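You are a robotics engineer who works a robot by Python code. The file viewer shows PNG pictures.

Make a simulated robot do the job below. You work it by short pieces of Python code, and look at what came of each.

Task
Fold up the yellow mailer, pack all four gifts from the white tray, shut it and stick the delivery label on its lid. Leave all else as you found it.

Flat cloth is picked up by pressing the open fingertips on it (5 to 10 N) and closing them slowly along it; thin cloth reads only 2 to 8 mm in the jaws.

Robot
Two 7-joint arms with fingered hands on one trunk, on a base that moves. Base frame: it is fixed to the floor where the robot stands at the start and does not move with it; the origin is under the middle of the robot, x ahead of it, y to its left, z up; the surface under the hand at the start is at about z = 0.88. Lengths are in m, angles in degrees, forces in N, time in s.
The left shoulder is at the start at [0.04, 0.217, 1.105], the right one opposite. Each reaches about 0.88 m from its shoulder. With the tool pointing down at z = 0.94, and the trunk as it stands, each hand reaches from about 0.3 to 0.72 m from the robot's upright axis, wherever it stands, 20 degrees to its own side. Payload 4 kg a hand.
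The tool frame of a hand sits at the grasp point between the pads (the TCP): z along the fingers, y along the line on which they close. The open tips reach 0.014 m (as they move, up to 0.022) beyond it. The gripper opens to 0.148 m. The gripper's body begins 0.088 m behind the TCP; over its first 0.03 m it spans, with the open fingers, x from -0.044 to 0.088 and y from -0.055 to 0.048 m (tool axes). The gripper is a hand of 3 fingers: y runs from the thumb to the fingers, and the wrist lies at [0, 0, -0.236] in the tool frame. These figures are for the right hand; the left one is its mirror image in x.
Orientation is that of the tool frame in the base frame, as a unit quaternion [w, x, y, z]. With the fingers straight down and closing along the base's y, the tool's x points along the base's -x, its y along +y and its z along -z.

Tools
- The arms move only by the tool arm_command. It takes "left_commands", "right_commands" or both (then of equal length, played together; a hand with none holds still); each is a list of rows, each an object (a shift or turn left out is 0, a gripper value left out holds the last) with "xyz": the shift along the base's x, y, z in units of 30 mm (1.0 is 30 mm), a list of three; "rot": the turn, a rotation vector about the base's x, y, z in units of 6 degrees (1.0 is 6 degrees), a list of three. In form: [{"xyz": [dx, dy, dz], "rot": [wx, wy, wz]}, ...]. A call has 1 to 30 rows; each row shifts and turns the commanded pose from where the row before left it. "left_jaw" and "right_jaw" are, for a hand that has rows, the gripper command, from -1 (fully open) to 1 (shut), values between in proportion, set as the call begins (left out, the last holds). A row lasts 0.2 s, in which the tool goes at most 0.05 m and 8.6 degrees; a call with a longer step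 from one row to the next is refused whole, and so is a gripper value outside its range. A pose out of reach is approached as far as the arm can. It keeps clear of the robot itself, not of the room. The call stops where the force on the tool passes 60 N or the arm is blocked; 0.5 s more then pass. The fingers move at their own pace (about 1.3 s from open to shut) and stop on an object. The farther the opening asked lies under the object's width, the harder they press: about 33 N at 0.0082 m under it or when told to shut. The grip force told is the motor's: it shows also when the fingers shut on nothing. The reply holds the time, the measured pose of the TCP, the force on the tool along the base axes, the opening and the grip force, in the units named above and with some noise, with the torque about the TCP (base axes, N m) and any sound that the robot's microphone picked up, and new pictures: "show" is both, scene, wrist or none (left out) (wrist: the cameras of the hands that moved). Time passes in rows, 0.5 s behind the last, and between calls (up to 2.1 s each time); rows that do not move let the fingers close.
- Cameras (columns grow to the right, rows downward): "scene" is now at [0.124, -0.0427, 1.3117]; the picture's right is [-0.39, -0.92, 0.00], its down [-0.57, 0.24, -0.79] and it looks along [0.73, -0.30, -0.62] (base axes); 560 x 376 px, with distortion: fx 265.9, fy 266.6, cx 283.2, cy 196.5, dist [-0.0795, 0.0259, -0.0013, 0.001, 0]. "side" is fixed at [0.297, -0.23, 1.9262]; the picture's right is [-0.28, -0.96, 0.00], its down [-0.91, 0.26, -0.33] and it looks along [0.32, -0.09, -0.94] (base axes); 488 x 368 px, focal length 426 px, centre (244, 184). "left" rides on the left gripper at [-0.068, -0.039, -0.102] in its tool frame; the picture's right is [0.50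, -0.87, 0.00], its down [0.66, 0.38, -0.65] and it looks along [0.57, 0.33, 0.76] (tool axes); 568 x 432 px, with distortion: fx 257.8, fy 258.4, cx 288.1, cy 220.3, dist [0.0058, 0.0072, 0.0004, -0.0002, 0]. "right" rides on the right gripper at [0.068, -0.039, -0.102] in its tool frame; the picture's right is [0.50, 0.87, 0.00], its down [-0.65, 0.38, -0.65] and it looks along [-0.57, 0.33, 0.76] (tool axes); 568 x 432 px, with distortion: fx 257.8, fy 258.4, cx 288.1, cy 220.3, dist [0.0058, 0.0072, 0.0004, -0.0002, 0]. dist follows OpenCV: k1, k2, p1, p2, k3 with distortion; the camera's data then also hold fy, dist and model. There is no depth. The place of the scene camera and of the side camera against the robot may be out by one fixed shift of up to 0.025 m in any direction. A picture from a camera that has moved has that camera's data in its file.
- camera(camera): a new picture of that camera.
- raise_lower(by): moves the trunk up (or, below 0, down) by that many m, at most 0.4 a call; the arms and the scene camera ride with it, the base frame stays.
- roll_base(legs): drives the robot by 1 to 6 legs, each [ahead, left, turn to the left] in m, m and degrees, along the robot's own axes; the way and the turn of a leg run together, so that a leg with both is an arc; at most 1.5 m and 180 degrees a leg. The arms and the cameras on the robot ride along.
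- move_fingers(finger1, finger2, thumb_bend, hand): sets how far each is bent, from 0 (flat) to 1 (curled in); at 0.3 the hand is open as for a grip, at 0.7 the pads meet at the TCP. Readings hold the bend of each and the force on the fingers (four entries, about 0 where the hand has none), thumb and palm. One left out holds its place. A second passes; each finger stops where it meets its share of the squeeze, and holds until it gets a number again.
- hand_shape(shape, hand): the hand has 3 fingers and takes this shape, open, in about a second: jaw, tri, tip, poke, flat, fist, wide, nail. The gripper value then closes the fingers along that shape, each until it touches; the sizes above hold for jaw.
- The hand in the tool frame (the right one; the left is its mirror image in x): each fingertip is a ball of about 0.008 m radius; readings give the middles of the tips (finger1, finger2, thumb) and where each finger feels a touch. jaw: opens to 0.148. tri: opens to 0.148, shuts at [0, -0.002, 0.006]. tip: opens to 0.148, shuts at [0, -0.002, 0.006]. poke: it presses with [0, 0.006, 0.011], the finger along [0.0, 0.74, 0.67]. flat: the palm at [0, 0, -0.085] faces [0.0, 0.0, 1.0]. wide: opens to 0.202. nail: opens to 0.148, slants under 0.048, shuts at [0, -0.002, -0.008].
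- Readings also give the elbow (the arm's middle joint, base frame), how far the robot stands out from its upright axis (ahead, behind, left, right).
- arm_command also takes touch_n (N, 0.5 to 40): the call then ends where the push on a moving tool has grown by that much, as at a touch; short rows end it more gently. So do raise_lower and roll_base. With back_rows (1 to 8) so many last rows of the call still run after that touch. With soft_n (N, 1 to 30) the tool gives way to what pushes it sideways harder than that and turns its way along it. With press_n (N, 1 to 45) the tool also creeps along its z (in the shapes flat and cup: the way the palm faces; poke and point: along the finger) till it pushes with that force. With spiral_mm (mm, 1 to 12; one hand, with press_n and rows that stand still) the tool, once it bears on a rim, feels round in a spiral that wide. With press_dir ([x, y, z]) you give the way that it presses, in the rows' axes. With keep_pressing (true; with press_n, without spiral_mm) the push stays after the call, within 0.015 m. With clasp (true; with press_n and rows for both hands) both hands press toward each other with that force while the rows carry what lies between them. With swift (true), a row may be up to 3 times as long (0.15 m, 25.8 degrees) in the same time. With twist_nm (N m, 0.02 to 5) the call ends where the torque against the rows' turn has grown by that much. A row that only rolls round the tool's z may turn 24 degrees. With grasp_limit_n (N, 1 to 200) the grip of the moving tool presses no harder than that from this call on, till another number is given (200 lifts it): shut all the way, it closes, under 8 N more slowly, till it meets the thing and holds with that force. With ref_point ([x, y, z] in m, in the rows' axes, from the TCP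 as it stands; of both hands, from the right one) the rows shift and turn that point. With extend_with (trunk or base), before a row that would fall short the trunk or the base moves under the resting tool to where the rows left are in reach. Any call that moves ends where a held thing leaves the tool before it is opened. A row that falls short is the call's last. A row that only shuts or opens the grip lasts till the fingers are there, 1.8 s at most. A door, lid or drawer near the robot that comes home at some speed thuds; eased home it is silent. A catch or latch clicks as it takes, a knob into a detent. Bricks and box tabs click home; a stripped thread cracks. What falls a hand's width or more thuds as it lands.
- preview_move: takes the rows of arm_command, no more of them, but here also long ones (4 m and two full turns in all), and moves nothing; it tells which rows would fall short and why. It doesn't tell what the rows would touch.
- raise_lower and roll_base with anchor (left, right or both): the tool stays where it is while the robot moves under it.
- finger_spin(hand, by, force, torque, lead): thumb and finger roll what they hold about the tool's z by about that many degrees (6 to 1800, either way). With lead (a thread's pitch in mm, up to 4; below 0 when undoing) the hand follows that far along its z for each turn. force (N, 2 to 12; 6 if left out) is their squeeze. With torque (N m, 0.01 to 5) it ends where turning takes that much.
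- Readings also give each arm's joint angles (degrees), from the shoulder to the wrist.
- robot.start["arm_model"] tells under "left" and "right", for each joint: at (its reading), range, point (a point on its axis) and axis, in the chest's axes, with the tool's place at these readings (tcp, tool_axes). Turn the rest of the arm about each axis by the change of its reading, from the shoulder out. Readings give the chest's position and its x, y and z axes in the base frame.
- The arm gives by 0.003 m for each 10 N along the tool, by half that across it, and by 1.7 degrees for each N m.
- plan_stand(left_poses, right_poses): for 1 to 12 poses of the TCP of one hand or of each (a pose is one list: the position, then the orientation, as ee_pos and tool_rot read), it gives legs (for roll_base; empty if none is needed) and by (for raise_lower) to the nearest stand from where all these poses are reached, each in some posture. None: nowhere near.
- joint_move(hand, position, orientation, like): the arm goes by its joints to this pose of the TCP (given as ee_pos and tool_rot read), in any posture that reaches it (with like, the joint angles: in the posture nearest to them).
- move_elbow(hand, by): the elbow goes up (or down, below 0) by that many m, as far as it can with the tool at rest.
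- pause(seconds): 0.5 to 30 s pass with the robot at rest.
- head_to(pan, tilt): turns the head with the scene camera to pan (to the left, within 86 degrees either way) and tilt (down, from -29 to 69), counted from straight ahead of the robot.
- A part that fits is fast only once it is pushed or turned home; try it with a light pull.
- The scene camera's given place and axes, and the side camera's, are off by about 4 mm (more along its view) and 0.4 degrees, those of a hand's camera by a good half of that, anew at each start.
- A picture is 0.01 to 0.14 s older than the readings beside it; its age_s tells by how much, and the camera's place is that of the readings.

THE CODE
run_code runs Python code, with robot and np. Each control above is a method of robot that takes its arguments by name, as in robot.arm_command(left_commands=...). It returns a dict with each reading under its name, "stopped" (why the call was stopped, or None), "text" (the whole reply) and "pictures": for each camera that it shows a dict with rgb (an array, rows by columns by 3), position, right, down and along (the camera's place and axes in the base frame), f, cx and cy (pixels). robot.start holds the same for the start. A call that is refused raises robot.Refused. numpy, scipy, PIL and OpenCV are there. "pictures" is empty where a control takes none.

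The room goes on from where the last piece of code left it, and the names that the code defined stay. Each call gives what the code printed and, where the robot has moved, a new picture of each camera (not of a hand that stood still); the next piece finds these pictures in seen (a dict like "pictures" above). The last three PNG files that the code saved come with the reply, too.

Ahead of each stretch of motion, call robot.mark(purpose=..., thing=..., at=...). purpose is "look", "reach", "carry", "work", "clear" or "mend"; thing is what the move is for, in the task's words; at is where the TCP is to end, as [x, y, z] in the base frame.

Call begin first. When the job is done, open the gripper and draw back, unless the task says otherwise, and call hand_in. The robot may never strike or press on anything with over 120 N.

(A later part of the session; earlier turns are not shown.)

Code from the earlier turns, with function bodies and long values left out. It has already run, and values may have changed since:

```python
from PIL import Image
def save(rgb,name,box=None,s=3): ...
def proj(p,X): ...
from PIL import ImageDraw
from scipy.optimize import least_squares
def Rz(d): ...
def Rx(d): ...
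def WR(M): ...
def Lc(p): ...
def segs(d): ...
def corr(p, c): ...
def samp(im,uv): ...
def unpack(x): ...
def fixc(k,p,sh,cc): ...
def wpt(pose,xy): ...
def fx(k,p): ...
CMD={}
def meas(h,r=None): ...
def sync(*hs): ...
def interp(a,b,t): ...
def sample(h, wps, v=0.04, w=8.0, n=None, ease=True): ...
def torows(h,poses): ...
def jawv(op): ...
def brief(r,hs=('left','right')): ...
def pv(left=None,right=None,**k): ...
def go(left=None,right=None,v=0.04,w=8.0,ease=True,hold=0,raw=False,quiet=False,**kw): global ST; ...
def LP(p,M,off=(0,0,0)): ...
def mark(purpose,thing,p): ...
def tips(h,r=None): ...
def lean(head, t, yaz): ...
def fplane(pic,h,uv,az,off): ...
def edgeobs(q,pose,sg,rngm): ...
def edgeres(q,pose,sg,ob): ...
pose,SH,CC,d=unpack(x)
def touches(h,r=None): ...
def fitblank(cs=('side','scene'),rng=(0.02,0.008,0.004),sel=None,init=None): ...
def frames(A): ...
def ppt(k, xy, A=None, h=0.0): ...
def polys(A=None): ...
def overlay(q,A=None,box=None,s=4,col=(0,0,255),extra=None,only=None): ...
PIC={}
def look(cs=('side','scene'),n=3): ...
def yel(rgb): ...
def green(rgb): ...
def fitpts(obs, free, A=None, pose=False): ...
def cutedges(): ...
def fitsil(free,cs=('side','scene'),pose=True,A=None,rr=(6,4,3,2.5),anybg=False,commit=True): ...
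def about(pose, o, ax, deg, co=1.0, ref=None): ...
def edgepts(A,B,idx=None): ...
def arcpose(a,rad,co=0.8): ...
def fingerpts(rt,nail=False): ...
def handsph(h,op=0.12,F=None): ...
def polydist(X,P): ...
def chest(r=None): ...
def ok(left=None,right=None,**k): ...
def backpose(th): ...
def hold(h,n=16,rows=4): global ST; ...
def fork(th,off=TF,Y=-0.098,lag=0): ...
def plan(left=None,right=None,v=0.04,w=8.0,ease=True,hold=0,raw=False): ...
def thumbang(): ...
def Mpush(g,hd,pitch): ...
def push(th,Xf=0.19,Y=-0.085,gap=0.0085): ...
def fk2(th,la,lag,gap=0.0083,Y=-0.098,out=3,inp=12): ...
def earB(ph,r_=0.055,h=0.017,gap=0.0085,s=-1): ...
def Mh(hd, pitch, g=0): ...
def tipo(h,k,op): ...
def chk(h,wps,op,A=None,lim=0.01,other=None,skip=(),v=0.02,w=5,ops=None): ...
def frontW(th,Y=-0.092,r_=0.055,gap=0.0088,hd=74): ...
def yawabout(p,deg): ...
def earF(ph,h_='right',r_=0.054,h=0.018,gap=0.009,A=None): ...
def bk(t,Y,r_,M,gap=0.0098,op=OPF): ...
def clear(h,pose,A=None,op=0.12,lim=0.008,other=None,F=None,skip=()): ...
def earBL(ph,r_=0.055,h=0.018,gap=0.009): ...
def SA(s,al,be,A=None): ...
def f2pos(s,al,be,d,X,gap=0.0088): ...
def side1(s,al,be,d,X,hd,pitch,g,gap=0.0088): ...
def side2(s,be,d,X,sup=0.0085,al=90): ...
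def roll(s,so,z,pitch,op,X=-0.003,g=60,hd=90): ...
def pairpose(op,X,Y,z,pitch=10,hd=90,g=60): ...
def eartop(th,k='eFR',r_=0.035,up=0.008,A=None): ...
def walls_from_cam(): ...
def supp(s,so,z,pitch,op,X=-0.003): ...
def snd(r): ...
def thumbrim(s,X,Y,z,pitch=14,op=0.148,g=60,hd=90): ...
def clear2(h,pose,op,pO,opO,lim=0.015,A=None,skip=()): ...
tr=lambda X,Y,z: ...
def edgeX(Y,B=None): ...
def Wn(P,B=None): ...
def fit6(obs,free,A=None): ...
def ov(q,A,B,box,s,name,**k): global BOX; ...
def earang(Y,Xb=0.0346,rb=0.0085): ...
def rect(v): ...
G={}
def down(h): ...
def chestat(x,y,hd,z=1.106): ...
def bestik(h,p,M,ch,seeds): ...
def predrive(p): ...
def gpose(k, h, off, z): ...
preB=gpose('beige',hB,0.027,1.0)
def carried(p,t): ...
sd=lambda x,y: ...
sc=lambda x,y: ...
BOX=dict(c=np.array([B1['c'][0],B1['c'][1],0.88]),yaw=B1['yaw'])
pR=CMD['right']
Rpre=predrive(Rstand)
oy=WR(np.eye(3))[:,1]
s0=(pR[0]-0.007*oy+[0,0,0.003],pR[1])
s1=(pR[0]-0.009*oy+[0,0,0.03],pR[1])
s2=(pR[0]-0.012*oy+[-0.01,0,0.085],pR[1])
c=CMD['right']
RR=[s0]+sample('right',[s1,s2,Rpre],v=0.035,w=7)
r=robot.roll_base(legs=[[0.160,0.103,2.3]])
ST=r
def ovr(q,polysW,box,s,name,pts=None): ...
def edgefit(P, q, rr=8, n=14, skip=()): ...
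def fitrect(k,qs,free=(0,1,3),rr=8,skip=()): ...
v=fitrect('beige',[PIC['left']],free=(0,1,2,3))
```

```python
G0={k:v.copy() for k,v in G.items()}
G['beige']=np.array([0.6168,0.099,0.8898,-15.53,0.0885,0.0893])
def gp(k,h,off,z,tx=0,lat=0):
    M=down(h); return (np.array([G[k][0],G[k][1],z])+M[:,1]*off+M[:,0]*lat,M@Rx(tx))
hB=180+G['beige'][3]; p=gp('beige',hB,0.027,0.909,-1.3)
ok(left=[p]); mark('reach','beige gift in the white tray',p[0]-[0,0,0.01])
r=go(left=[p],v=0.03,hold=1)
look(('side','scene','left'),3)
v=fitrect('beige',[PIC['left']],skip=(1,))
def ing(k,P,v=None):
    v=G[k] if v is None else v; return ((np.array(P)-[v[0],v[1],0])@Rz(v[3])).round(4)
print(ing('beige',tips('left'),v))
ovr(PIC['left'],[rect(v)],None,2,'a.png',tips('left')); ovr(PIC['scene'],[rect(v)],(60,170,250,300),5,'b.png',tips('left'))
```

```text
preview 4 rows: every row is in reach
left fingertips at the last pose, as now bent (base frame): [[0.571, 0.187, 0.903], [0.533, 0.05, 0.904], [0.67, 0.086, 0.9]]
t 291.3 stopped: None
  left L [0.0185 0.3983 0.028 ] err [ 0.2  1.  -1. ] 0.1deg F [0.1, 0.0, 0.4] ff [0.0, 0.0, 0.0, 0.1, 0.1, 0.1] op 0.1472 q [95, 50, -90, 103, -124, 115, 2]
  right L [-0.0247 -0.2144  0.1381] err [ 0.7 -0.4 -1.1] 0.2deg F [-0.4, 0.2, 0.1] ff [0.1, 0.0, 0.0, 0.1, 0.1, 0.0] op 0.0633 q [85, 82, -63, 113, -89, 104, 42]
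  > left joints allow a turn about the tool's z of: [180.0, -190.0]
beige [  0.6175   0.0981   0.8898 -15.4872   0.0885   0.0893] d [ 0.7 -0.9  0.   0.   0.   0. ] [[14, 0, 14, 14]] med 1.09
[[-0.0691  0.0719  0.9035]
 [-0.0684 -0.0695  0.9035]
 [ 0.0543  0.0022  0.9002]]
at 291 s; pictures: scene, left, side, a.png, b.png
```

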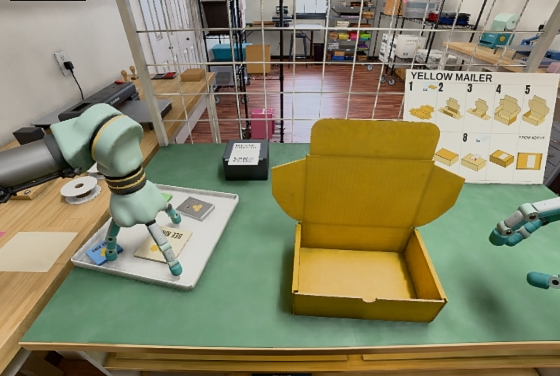

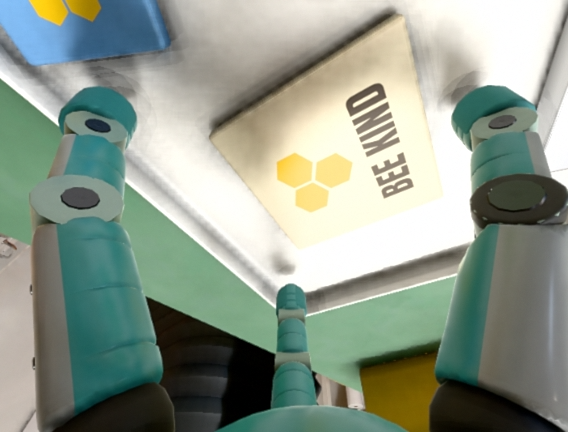

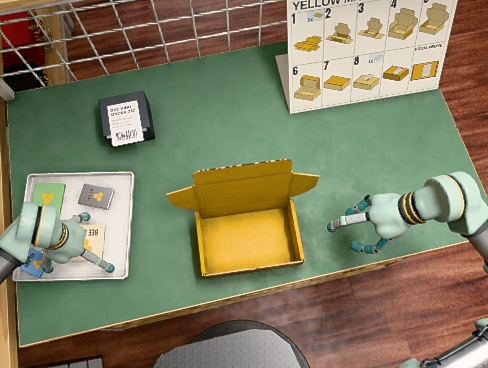

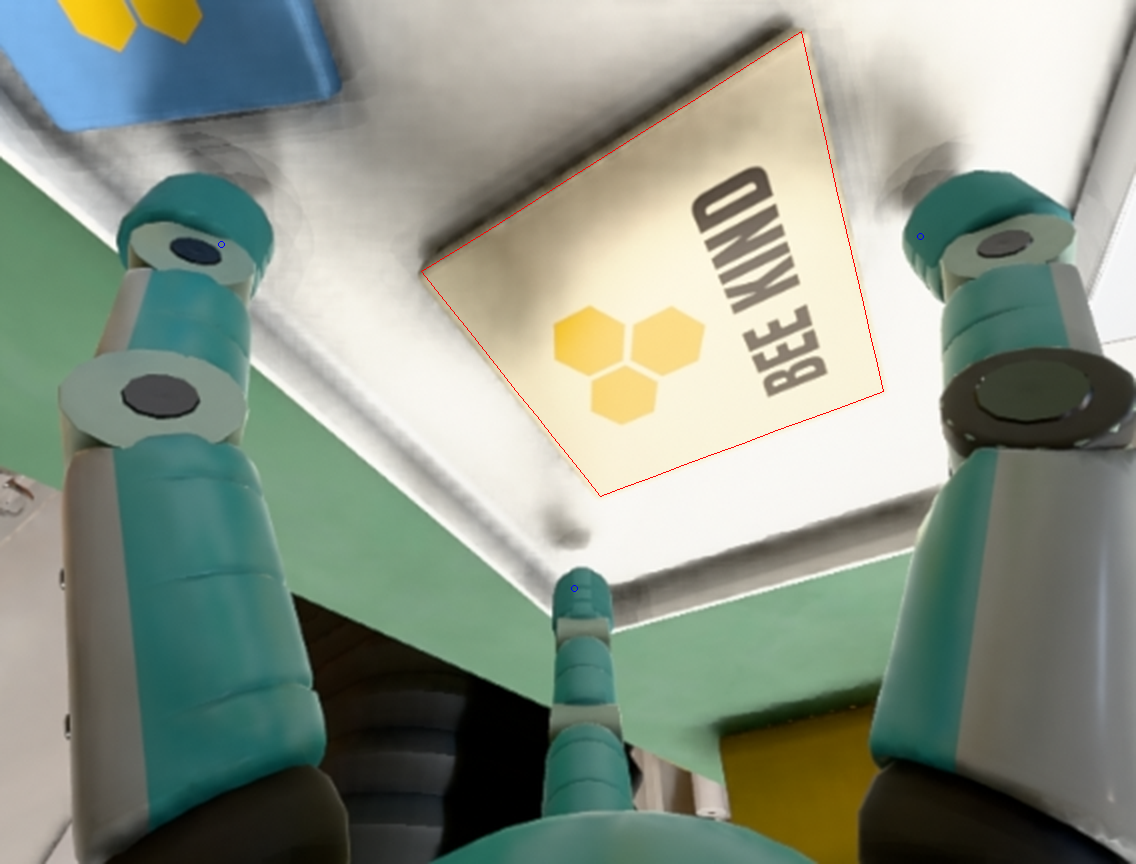

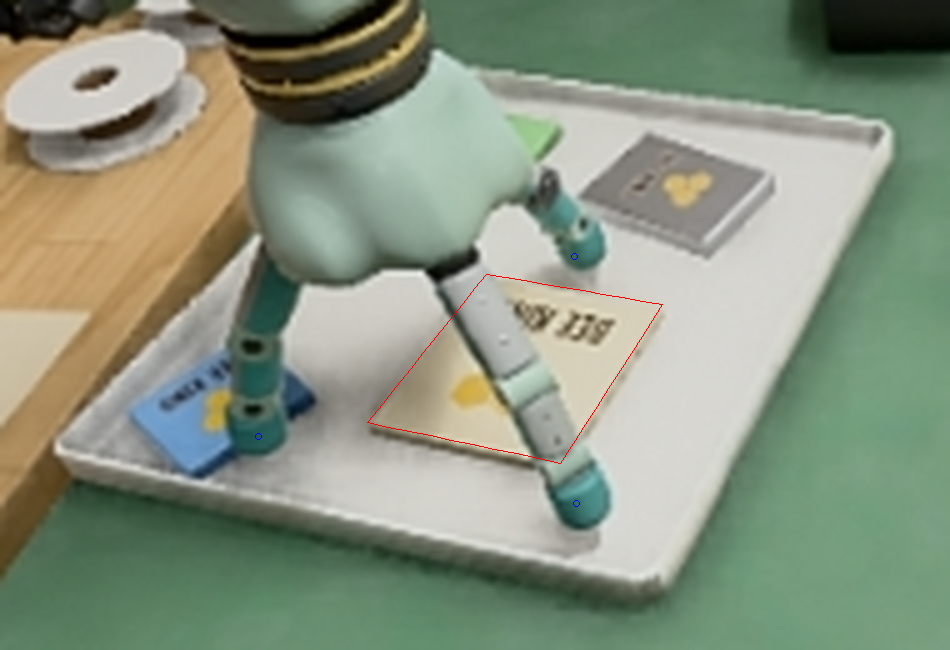

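```python
G['beige']=np.array([0.6176,0.0985,0.8898,-15.5,0.0890,0.0893]); hB=180+G['beige'][3]
def settle(h,p,n=2.5,rows=3,**k):
    # last millimetres down, then a light press to find the surface
    global ST
    rws=torows(h,sample(h,[p],v=0.006,ease=False))
    r=robot.arm_command(**{h+'_commands':rws+[{}]*rows},press_n=n,press_dir=[0,0,-1],**k); ST=r; sync(h); brief(r,(h,)); return r
p=gp('beige',hB,0.0265,0.9025,-1.3)
r=go(left=[p],v=0.006,ease=False,grasp_limit_n=12,quiet=True)
r=robot.arm_command(left_commands=[{}]*3,press_n=2.5,press_dir=[0,0,-1]); ST=r; brief(r,('left',))
print(meas('left')[0],ing('beige',tips('left')),r.get('left_touch'))
look(('left',),1); ovr(PIC['left'],[rect(G['beige'])],None,2,'a.png',tips('left'))
```

```text
t 293.0 stopped: None
  left L [0.0204 0.3979 0.0182] err [ 0.7  0.9 -4.3] 0.1deg F [0.4, -0.5, 0.2] ff [0.0, 0.1, 0.1, 0.0, 0.8, 0.1] op 0.1472 q [93, 50, -90, 103, -124, 114, 3]
  > left_mean force: [0.16, -0.2, 0.46]
  > left_touch: [-, -, [-0.0005, -0.0833, 0.0134]]
  > right_mean force: [0.17, 0.23, 0.03]
  > left joints allow a turn about the tool's z of: [180.0, -190.0]
[0.5928 0.1065 0.8982] [[-0.0672  0.0713  0.8937]
 [-0.0665 -0.0701  0.8937]
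 [ 0.0562  0.0017  0.8904]] [None, None, [-0.0005, -0.0833, 0.0134]]
at 293 s; pictures: scene, left, side, a.png
```

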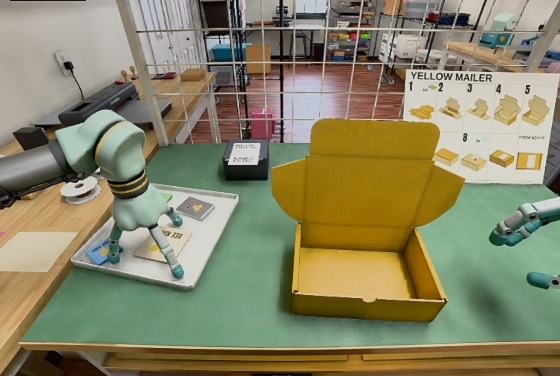

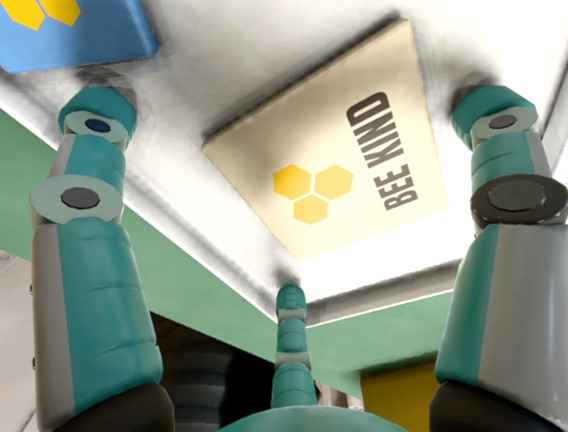

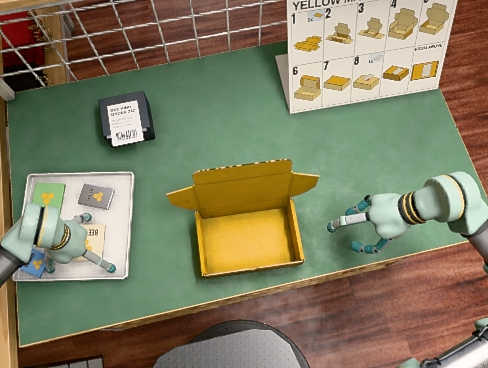

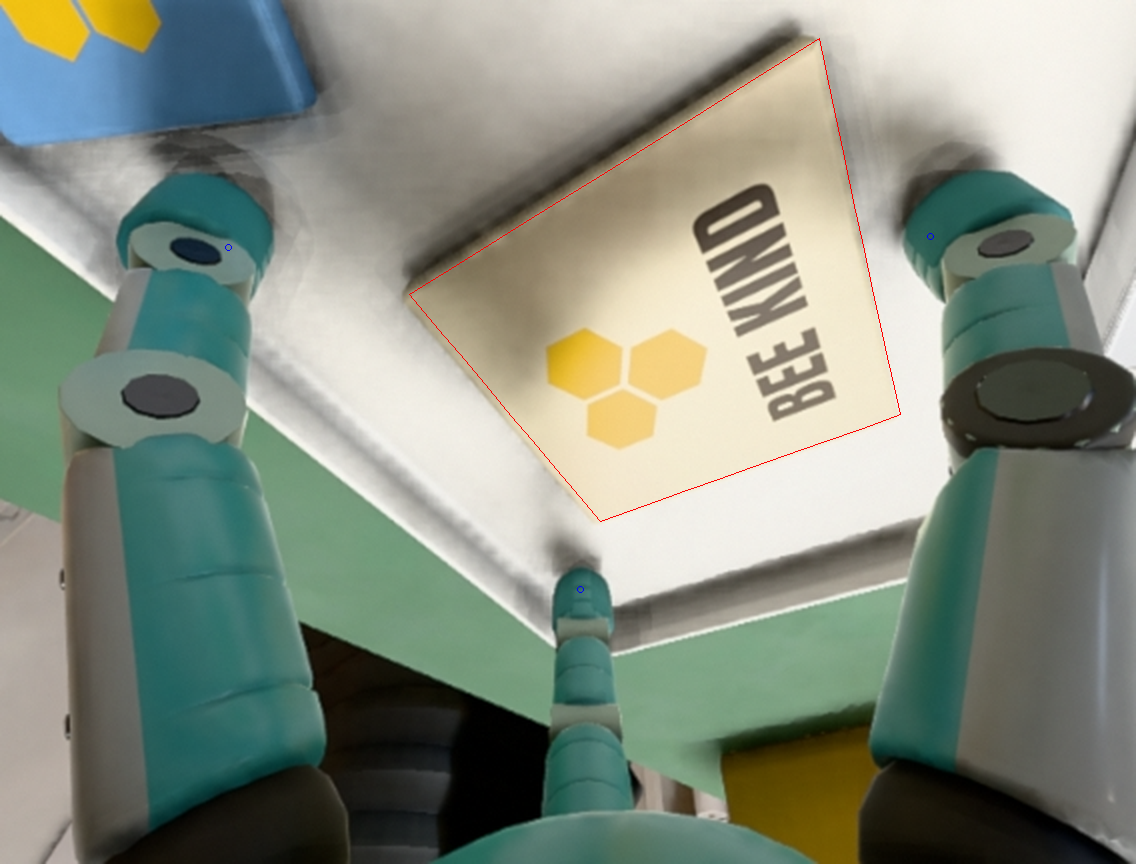

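```python
sync('left'); p,M=CMD['left']; CMD['left']=(p,gp('beige',hB,0,0,-1.3)[1])
r=go(left=[(p+down(hB)[:,1]*0.0055,CMD['left'][1])],v=0.006,ease=False,quiet=True)
r=robot.move_fingers(hand='left',finger1=0.62,finger2=0.62); ST=r; brief(r,('left',))
print(meas('left')[0],ing('beige',tips('left')),r.get('left_touch'),r['left_bend'],r['left_fingertips'])
look(('left','scene'),1); ovr(PIC['left'],[rect(G['beige'])],None,2,'a.png',tips('left')); ovr(PIC['scene'],[rect(G['beige'])],(60,170,250,300),5,'b.png',tips('left'))
```

```text
t 295.0 stopped: None
  left L [0.0155 0.3992 0.0219] err [0.6 0.6 3.7] 0.3deg F [-1.6, 0.6, 7.3] ff [3.8, 3.6, 0.0, 0.0, 0.1, 0.1] op 0.1082 q [94, 50, -90, 104, -124, 115, 3]
  > left_mean force: [-0.37, 0.29, 3.05]
  > left_touch: [[-0.059, 0.029, 0.019], [0.0578, 0.028, 0.0192], -]
  > right_mean force: [-0.01, -0.16, -0.07]
[0.5881 0.1086 0.9019] [[-0.0613  0.0551  0.8913]
 [-0.06   -0.0498  0.8915]
 [ 0.0495  0.0015  0.8942]] [[-0.059, 0.029, 0.019], [0.0578, 0.028, 0.0192], None] [0.41, 0.41, 0.32] [[-0.0531, 0.03, 0.0114], [0.0517, 0.0284, 0.0111], [0.0001, -0.0808, 0.0055]]
at 295 s; pictures: scene, left, side, a.png, b.png
```

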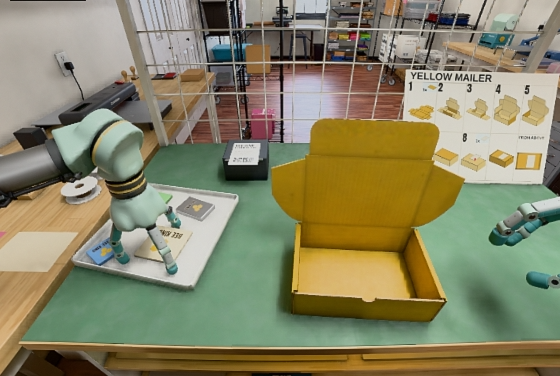

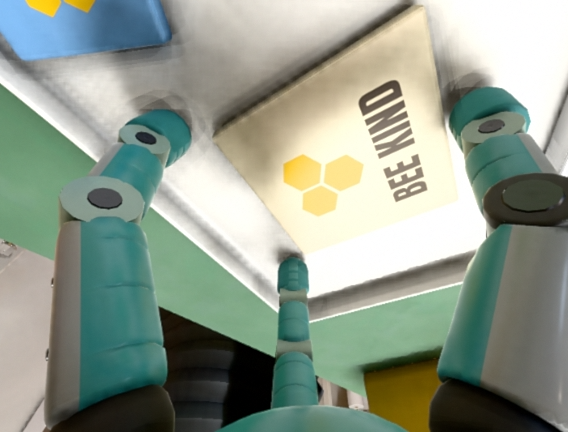

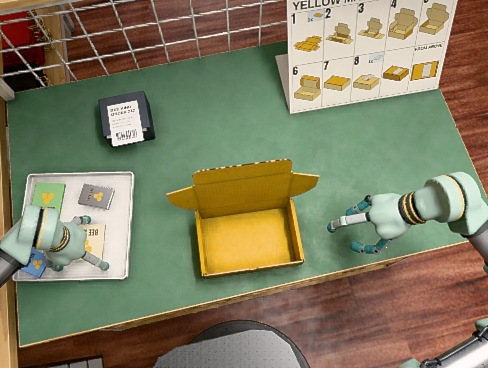

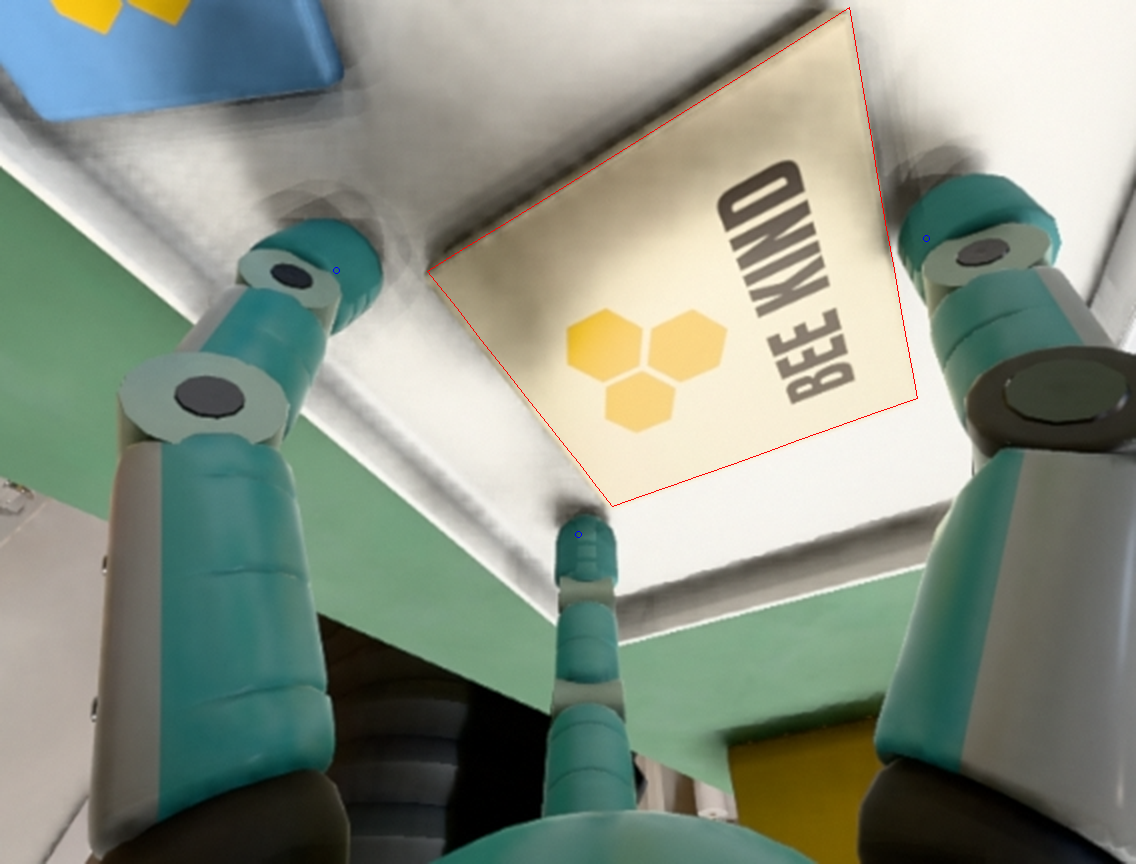

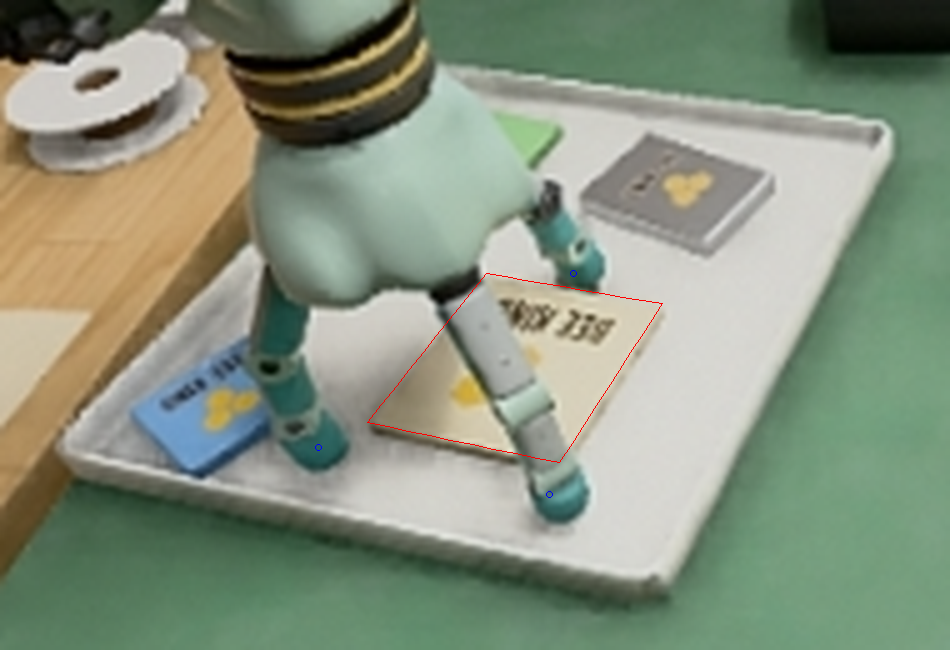

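```python
r=robot.move_fingers(hand='left',finger1=0.53,finger2=0.53); ST=r; brief(r,('left',))
print(meas('left')[0],ing('beige',tips('left')),r.get('left_touch'),r['left_bend'],r['left_fingertips'])
look(('left','scene'),1); ovr(PIC['left'],[rect(G['beige'])],None,2,'a.png',tips('left'))
```

```text
t 295.8 stopped: None
  left L [0.0158 0.3989 0.0215] err [0.9 0.3 3.3] 0.1deg F [-0.6, -0.6, 4.5] ff [2.6, 3.1, 0.0, 0.0, 0.0, 0.0] op 0.1078 q [94, 50, -90, 104, -124, 115, 3]
  > left_mean force: [-0.84, 0.3, 6.27]
  > left_touch: [[-0.0579, 0.0282, 0.0187], [0.056, 0.0268, 0.0176], -]
  > right_mean force: [-0.07, -0.22, 0.16]
[0.5884 0.1083 0.9015] [[-0.061   0.0538  0.892 ]
 [-0.0595 -0.0484  0.8932]
 [ 0.0499  0.0015  0.894 ]] [[-0.0579, 0.0282, 0.0187], [0.056, 0.0268, 0.0176], None] [0.41, 0.42, 0.32] [[-0.0521, 0.03, 0.0103], [0.0501, 0.0285, 0.009], [0.0001, -0.0808, 0.0055]]
at 296 s; pictures: scene, side, a.png
```

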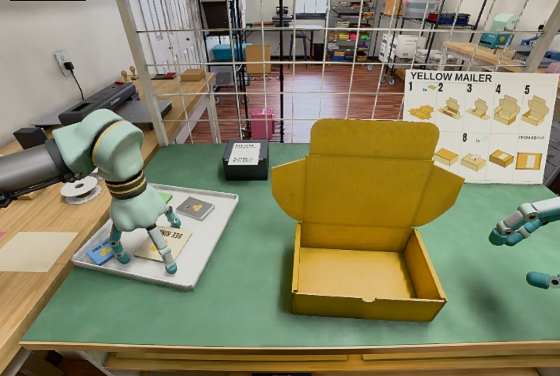

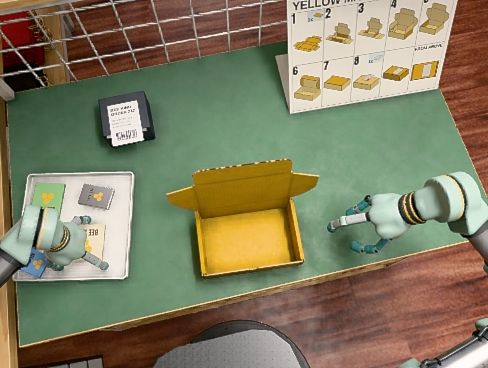

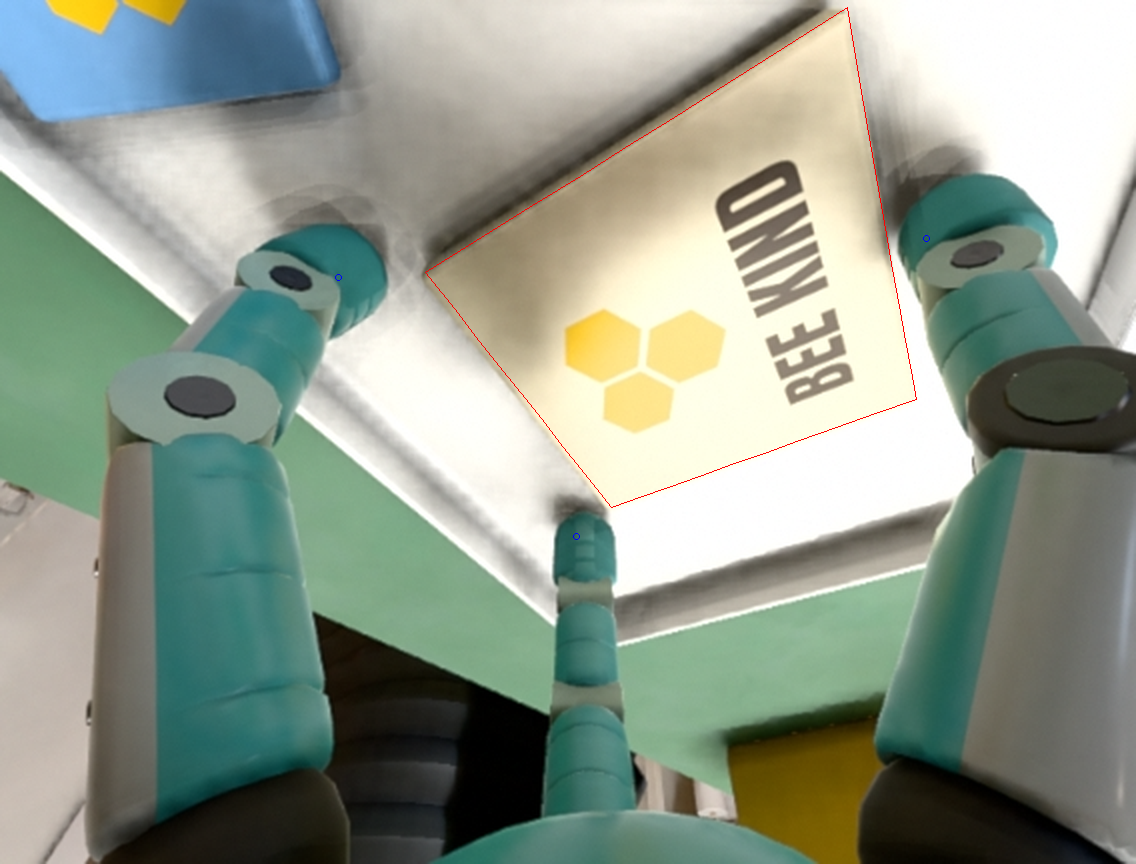

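```python
mark('mend','beige gift in the white tray',CMD['left'][0])
r=robot.move_fingers(hand='left',finger1=0.495,finger2=0.495); ST=r
p,M=CMD['left']; pu=(p+[0,0,0.005]-down(hB)[:,1]*0.0015,M)
r=go(left=[pu]*3,raw=True,quiet=True); brief(r,('left',))
print(meas('left')[0],ing('beige',tips('left')),r.get('left_touch'),r['left_bend'],r['left_fingertips'])
look(('left',),1); ovr(PIC['left'],[rect(G['beige'])],None,2,'a.png',tips('left'))
```

```text
t 297.7 stopped: stopped in row 3 (left hand): the held thing left the tool; the commanded pose is now the measured one
  left L [0.0164 0.3989 0.0228] err [ 0.1  0.6 -0.4] 0.0deg F [0.4, -0.8, -0.3] ff [0.1, 0.0, 0.1, 0.0, 0.1, 0.0] op 0.1082 q [94, 50, -90, 103, -124, 115, 3]
  right L [-0.0247 -0.2144  0.1382] err [ 0.7 -0.4 -1. ] 0.2deg F [0.6, 0.1, -0.2] ff [0.0, 0.0, 0.1, 0.0, 0.1, 0.1] op 0.0633 q [85, 82, -63, 113, -89, 104, 42]
  > left_mean force: [0.21, 0.01, -0.22]
  > right_mean force: [0.08, 0.88, 0.21]
  > left joints allow a turn about the tool's z of: [180.0, -190.0]
  > stopped in row 3 (left hand): the held thing left the tool; the commanded pose is now the measured one
t 297.7 stopped: stopped in row 3 (left hand): the held thing left the tool; the commanded pose is now the measured one
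  left L [0.0164 0.3989 0.0228] err [0. 0. 0.] 0.0deg F [0.4, -0.8, -0.3] ff [0.1, 0.0, 0.1, 0.0, 0.1, 0.0] op 0.1082 q [94, 50, -90, 103, -124, 115, 3]
  > left_mean force: [0.21, 0.01, -0.22]
  > right_mean force: [0.08, 0.88, 0.21]
  > left joints allow a turn about the tool's z of: [180.0, -190.0]
  > stopped in row 3 (left hand): the held thing left the tool; the commanded pose is now the measured one
[0.589  0.1082 0.9028] [[-0.0596  0.0545  0.8955]
 [-0.0605 -0.0502  0.8967]
 [ 0.0505  0.0016  0.8955]] None [0.42, 0.42, 0.33] [[-0.0528, 0.0293, 0.008], [0.0519, 0.0302, 0.0068], [0.0001, -0.0808, 0.0055]]
at 298 s; pictures: scene, side, a.png
```

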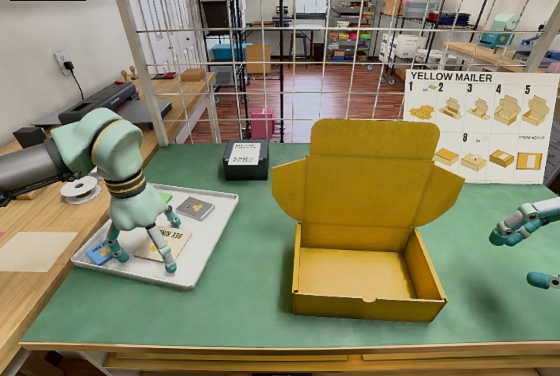

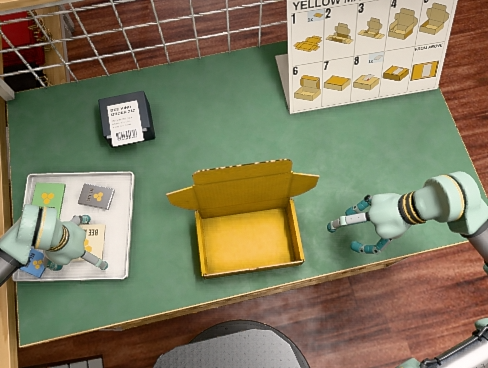

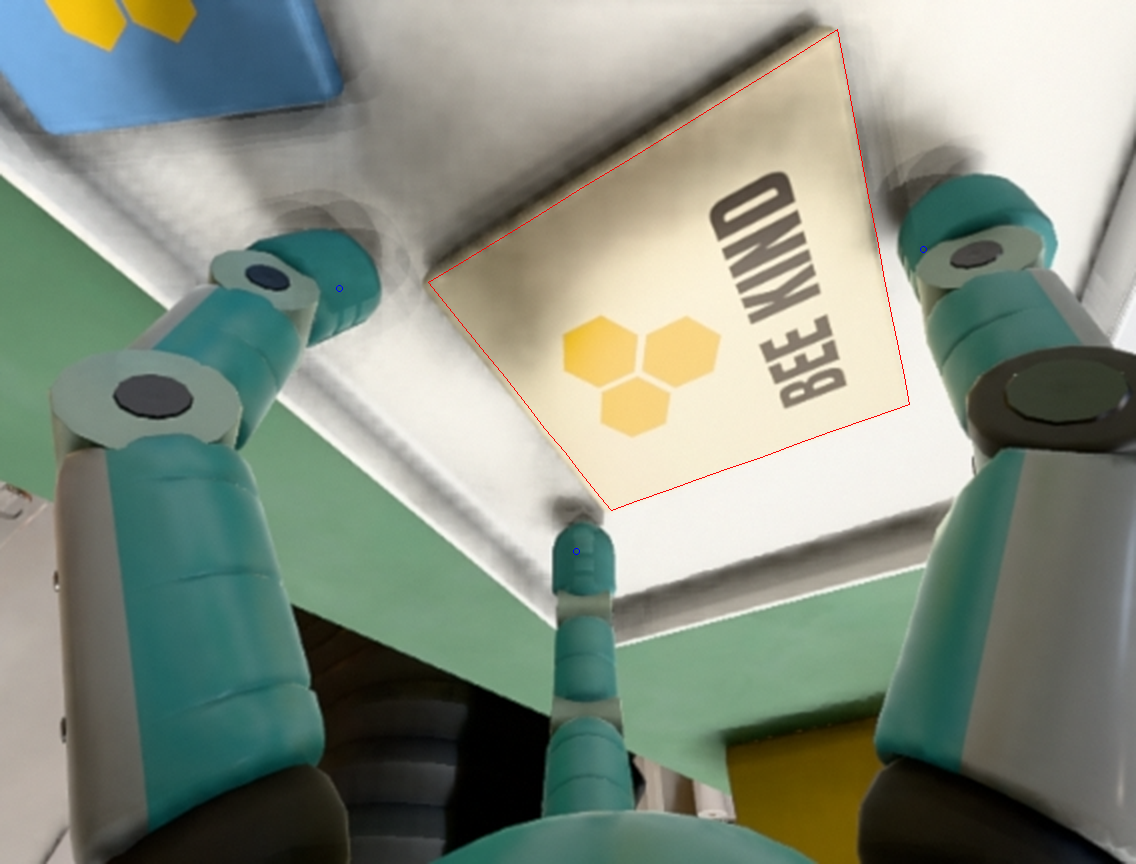

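```python
r=robot.move_fingers(hand='left',finger1=0.495,finger2=0.495); ST=r; brief(r,('left',))
print(meas('left')[0],ing('beige',tips('left')),r.get('left_touch'),r['left_bend'],r['left_fingertips'])
look(('left',),1); ovr(PIC['left'],[rect(G['beige'])],None,2,'a.png',tips('left'))
```

```text
t 298.8 stopped: None
  left L [0.0163 0.399  0.0227] err [-0.1  0.1 -0.1] 0.0deg F [-0.4, -0.3, 0.2] ff [0.1, 0.1, 0.0, 0.0, 0.1, 0.0] op 0.098 q [94, 50, -90, 103, -124, 115, 3]
  > left_mean force: [0.05, -0.11, 0.02]
  > right_mean force: [0.04, 0.18, -0.12]
[0.5889 0.1083 0.9027] [[-0.0548  0.0434  0.8976]
 [-0.0544 -0.0387  0.8961]
 [ 0.0521  0.0023  0.8946]] None [0.49, 0.49, 0.33] [[-0.0416, 0.0244, 0.0056], [0.0405, 0.0239, 0.0072], [-0.0006, -0.0825, 0.0062]]
at 299 s; pictures: scene, left, side, a.png
```

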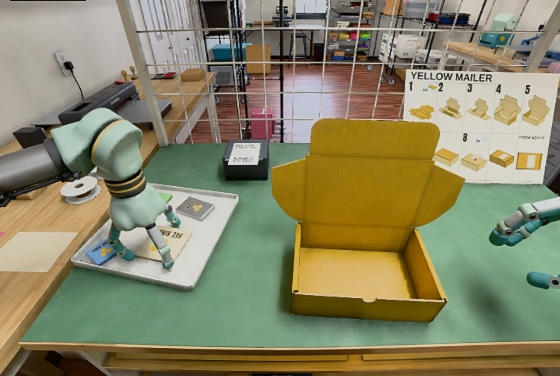

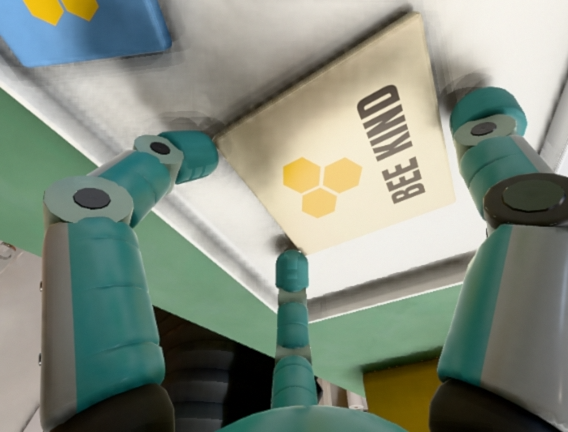

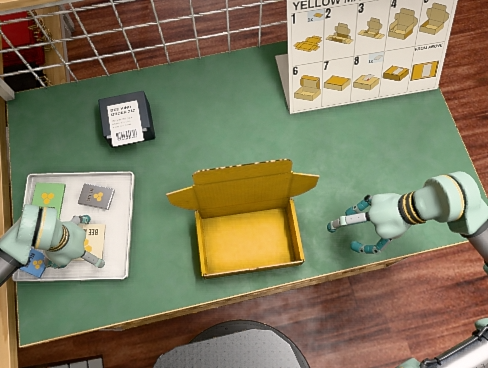

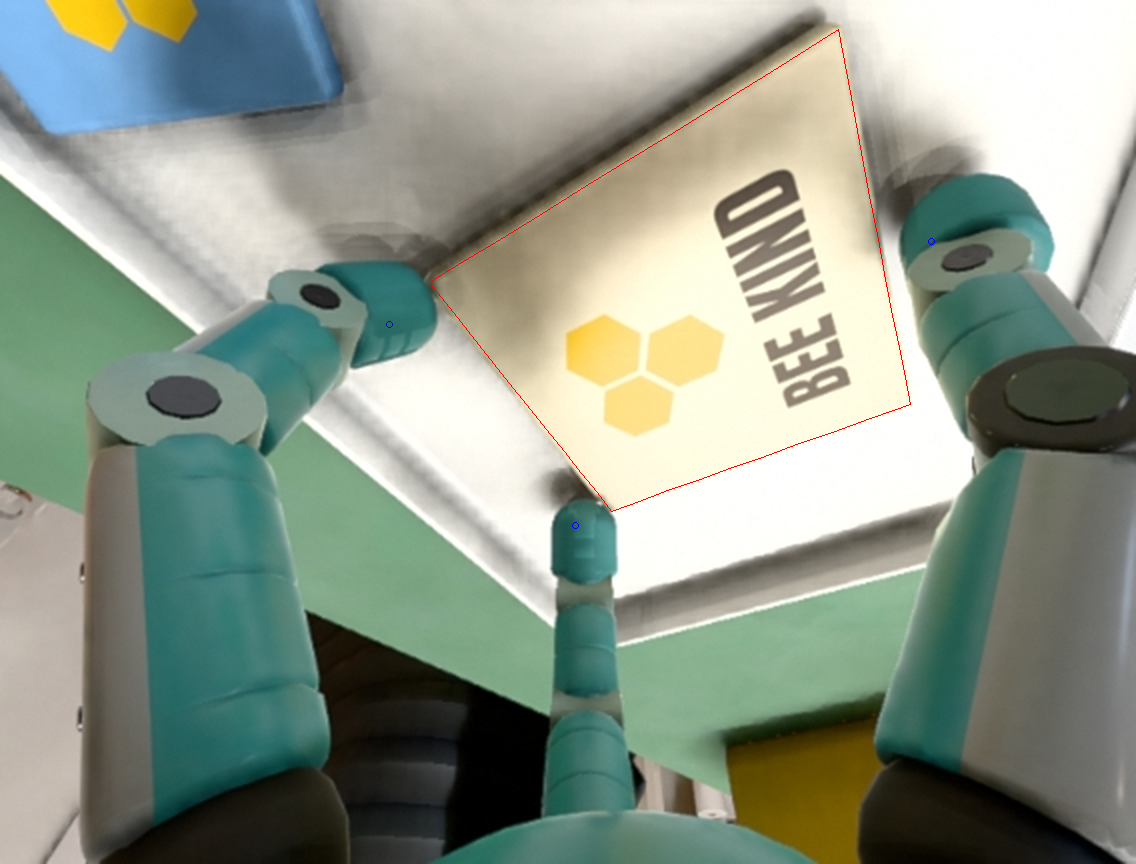

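```python
p,M=CMD['left']; Rg=Rz(G['beige'][3]); pd=(np.r_[p[:2],0.8989]+Rg@[0.0005,-0.002,0],M)
mark('reach','beige gift in the white tray',pd[0])
r=go(left=[pd],v=0.006,ease=False,quiet=True); print(r['left_force'] if 'left_force' in r else '',meas('left')[0],r.get('left_touch'))
r=robot.move_fingers(hand='left',finger1=0.6,finger2=0.6); ST=r; brief(r,('left',))
print(meas('left')[0],ing('beige',tips('left')),r.get('left_touch'),r['left_bend'],r['left_fingertips'])
look(('left',),1); ovr(PIC['left'],[rect(G['beige'])],None,2,'a.png',tips('left'))
```

```text
[0.589  0.1075 0.8994] [None, None, [0.0003, -0.077, 0.0091]]
t 300.5 stopped: None
  left L [0.0174 0.3977 0.02  ] err [0.9 0.7 1.1] 0.2deg F [-1.9, -0.1, 2.7] ff [1.3, 3.2, 0.1, 0.0, 1.6, 0.0] op 0.0936 q [93, 50, -89, 103, -124, 114, 3]
  > left_mean force: [-0.41, 0.13, 1.6]
  > left_touch: [[-0.0352, 0.0143, 0.0115], [0.037, 0.016, 0.0145], [-0.0002, -0.0769, 0.0061]]
  > right_mean force: [0.28, 0.02, -0.14]
[0.5898 0.1068 0.9   ] [[-0.049   0.0354  0.8928]
 [-0.0501 -0.0347  0.8923]
 [ 0.0535  0.0008  0.8935]] [[-0.0352, 0.0143, 0.0115], [0.037, 0.016, 0.0145], [-0.0002, -0.0769, 0.0061]] [0.52, 0.52, 0.33] [[-0.0348, 0.0198, 0.0076], [0.0353, 0.0209, 0.0084], [-0.0003, -0.0826, 0.0044]]
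at 301 s; pictures: scene, left, side, a.png
```

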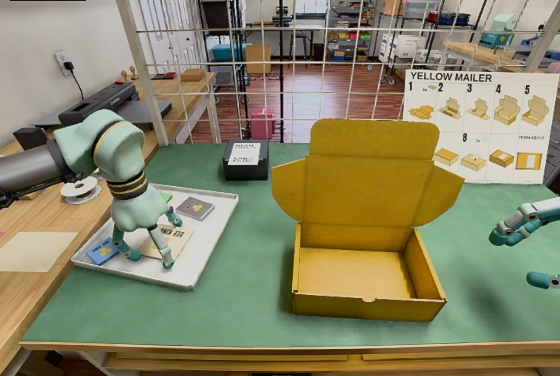

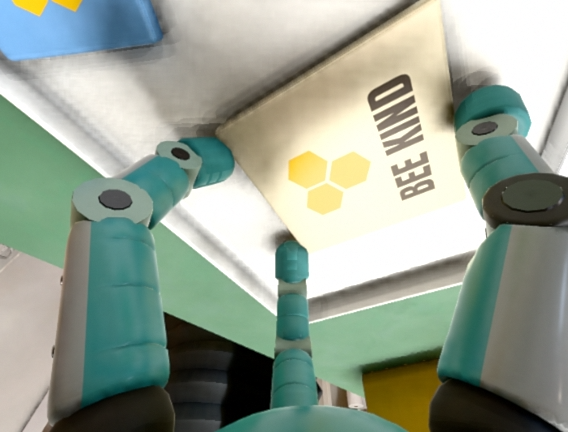

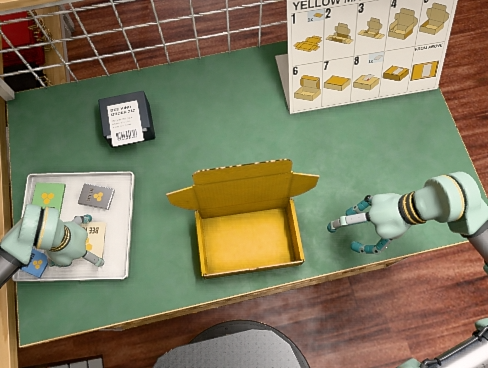

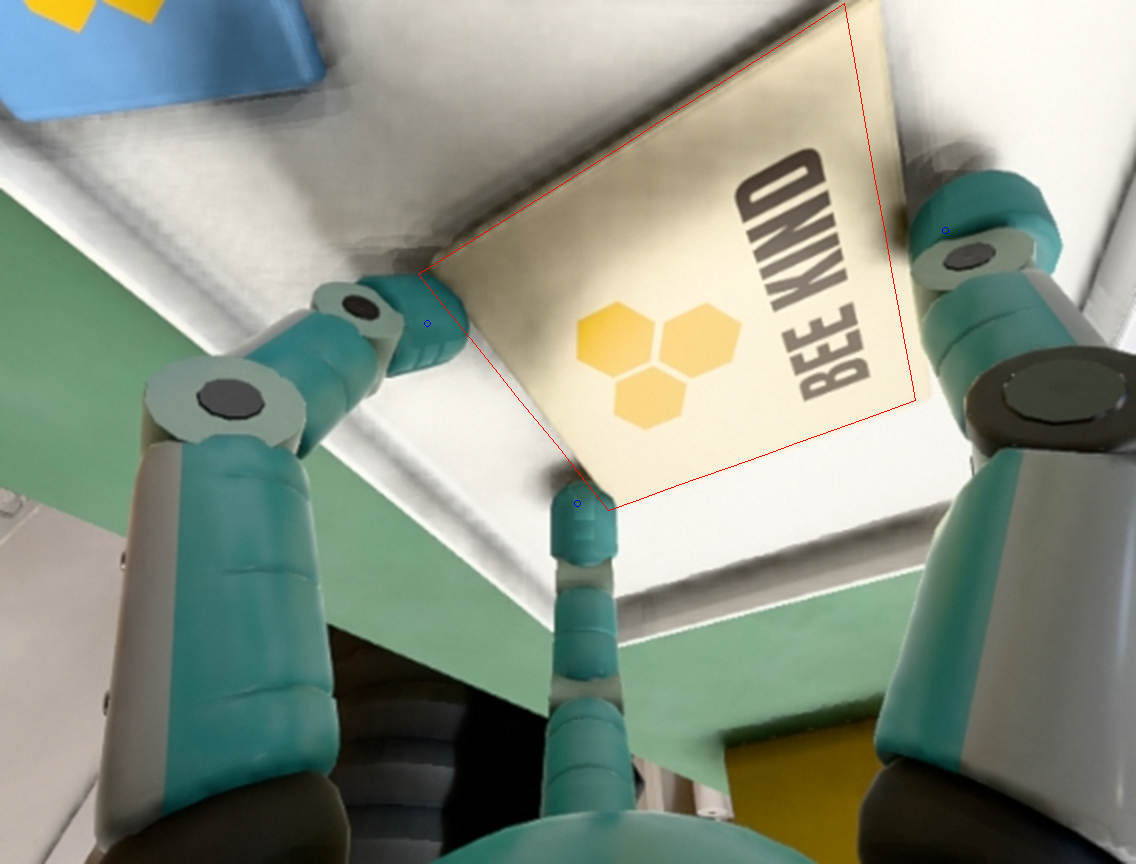

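```python
r=robot.move_fingers(hand='left',finger1=0.6,finger2=0.6,thumb_bend=0.4); ST=r; brief(r,('left',))
print(meas('left')[0],ing('beige',tips('left')),r.get('left_touch'),r['left_bend'],r['left_fingertips'])
look(('left',),1); ovr(PIC['left'],[rect(G['beige'])],None,2,'a.png',tips('left'))
```

```text
t 301.4 stopped: None
  left L [0.0172 0.3963 0.0188] err [ 0.4 -0.6 -0.1] 0.2deg F [0.1, -0.6, 1.8] ff [2.0, 1.3, 0.0, 0.0, 2.2, 0.0] op 0.0923 q [93, 50, -90, 104, -124, 114, 3]
  > left_mean force: [-0.4, -0.01, 2.43]
  > left_touch: [[-0.0333, 0.0129, 0.011], [0.0316, 0.0124, 0.0093], [0.0003, -0.0779, 0.0062]]
  > right_mean force: [-0.01, 0.05, 0.12]
[0.5893 0.1055 0.8988] [[-0.0476  0.0307  0.8919]
 [-0.0486 -0.0317  0.892 ]
 [ 0.0547 -0.0004  0.8936]] [[-0.0333, 0.0129, 0.011], [0.0316, 0.0124, 0.0093], [0.0003, -0.0779, 0.0062]] [0.54, 0.55, 0.35] [[-0.0315, 0.0183, 0.0074], [0.0309, 0.0193, 0.0072], [-0.0004, -0.0839, 0.0033]]
at 301 s; pictures: scene, side, a.png
```

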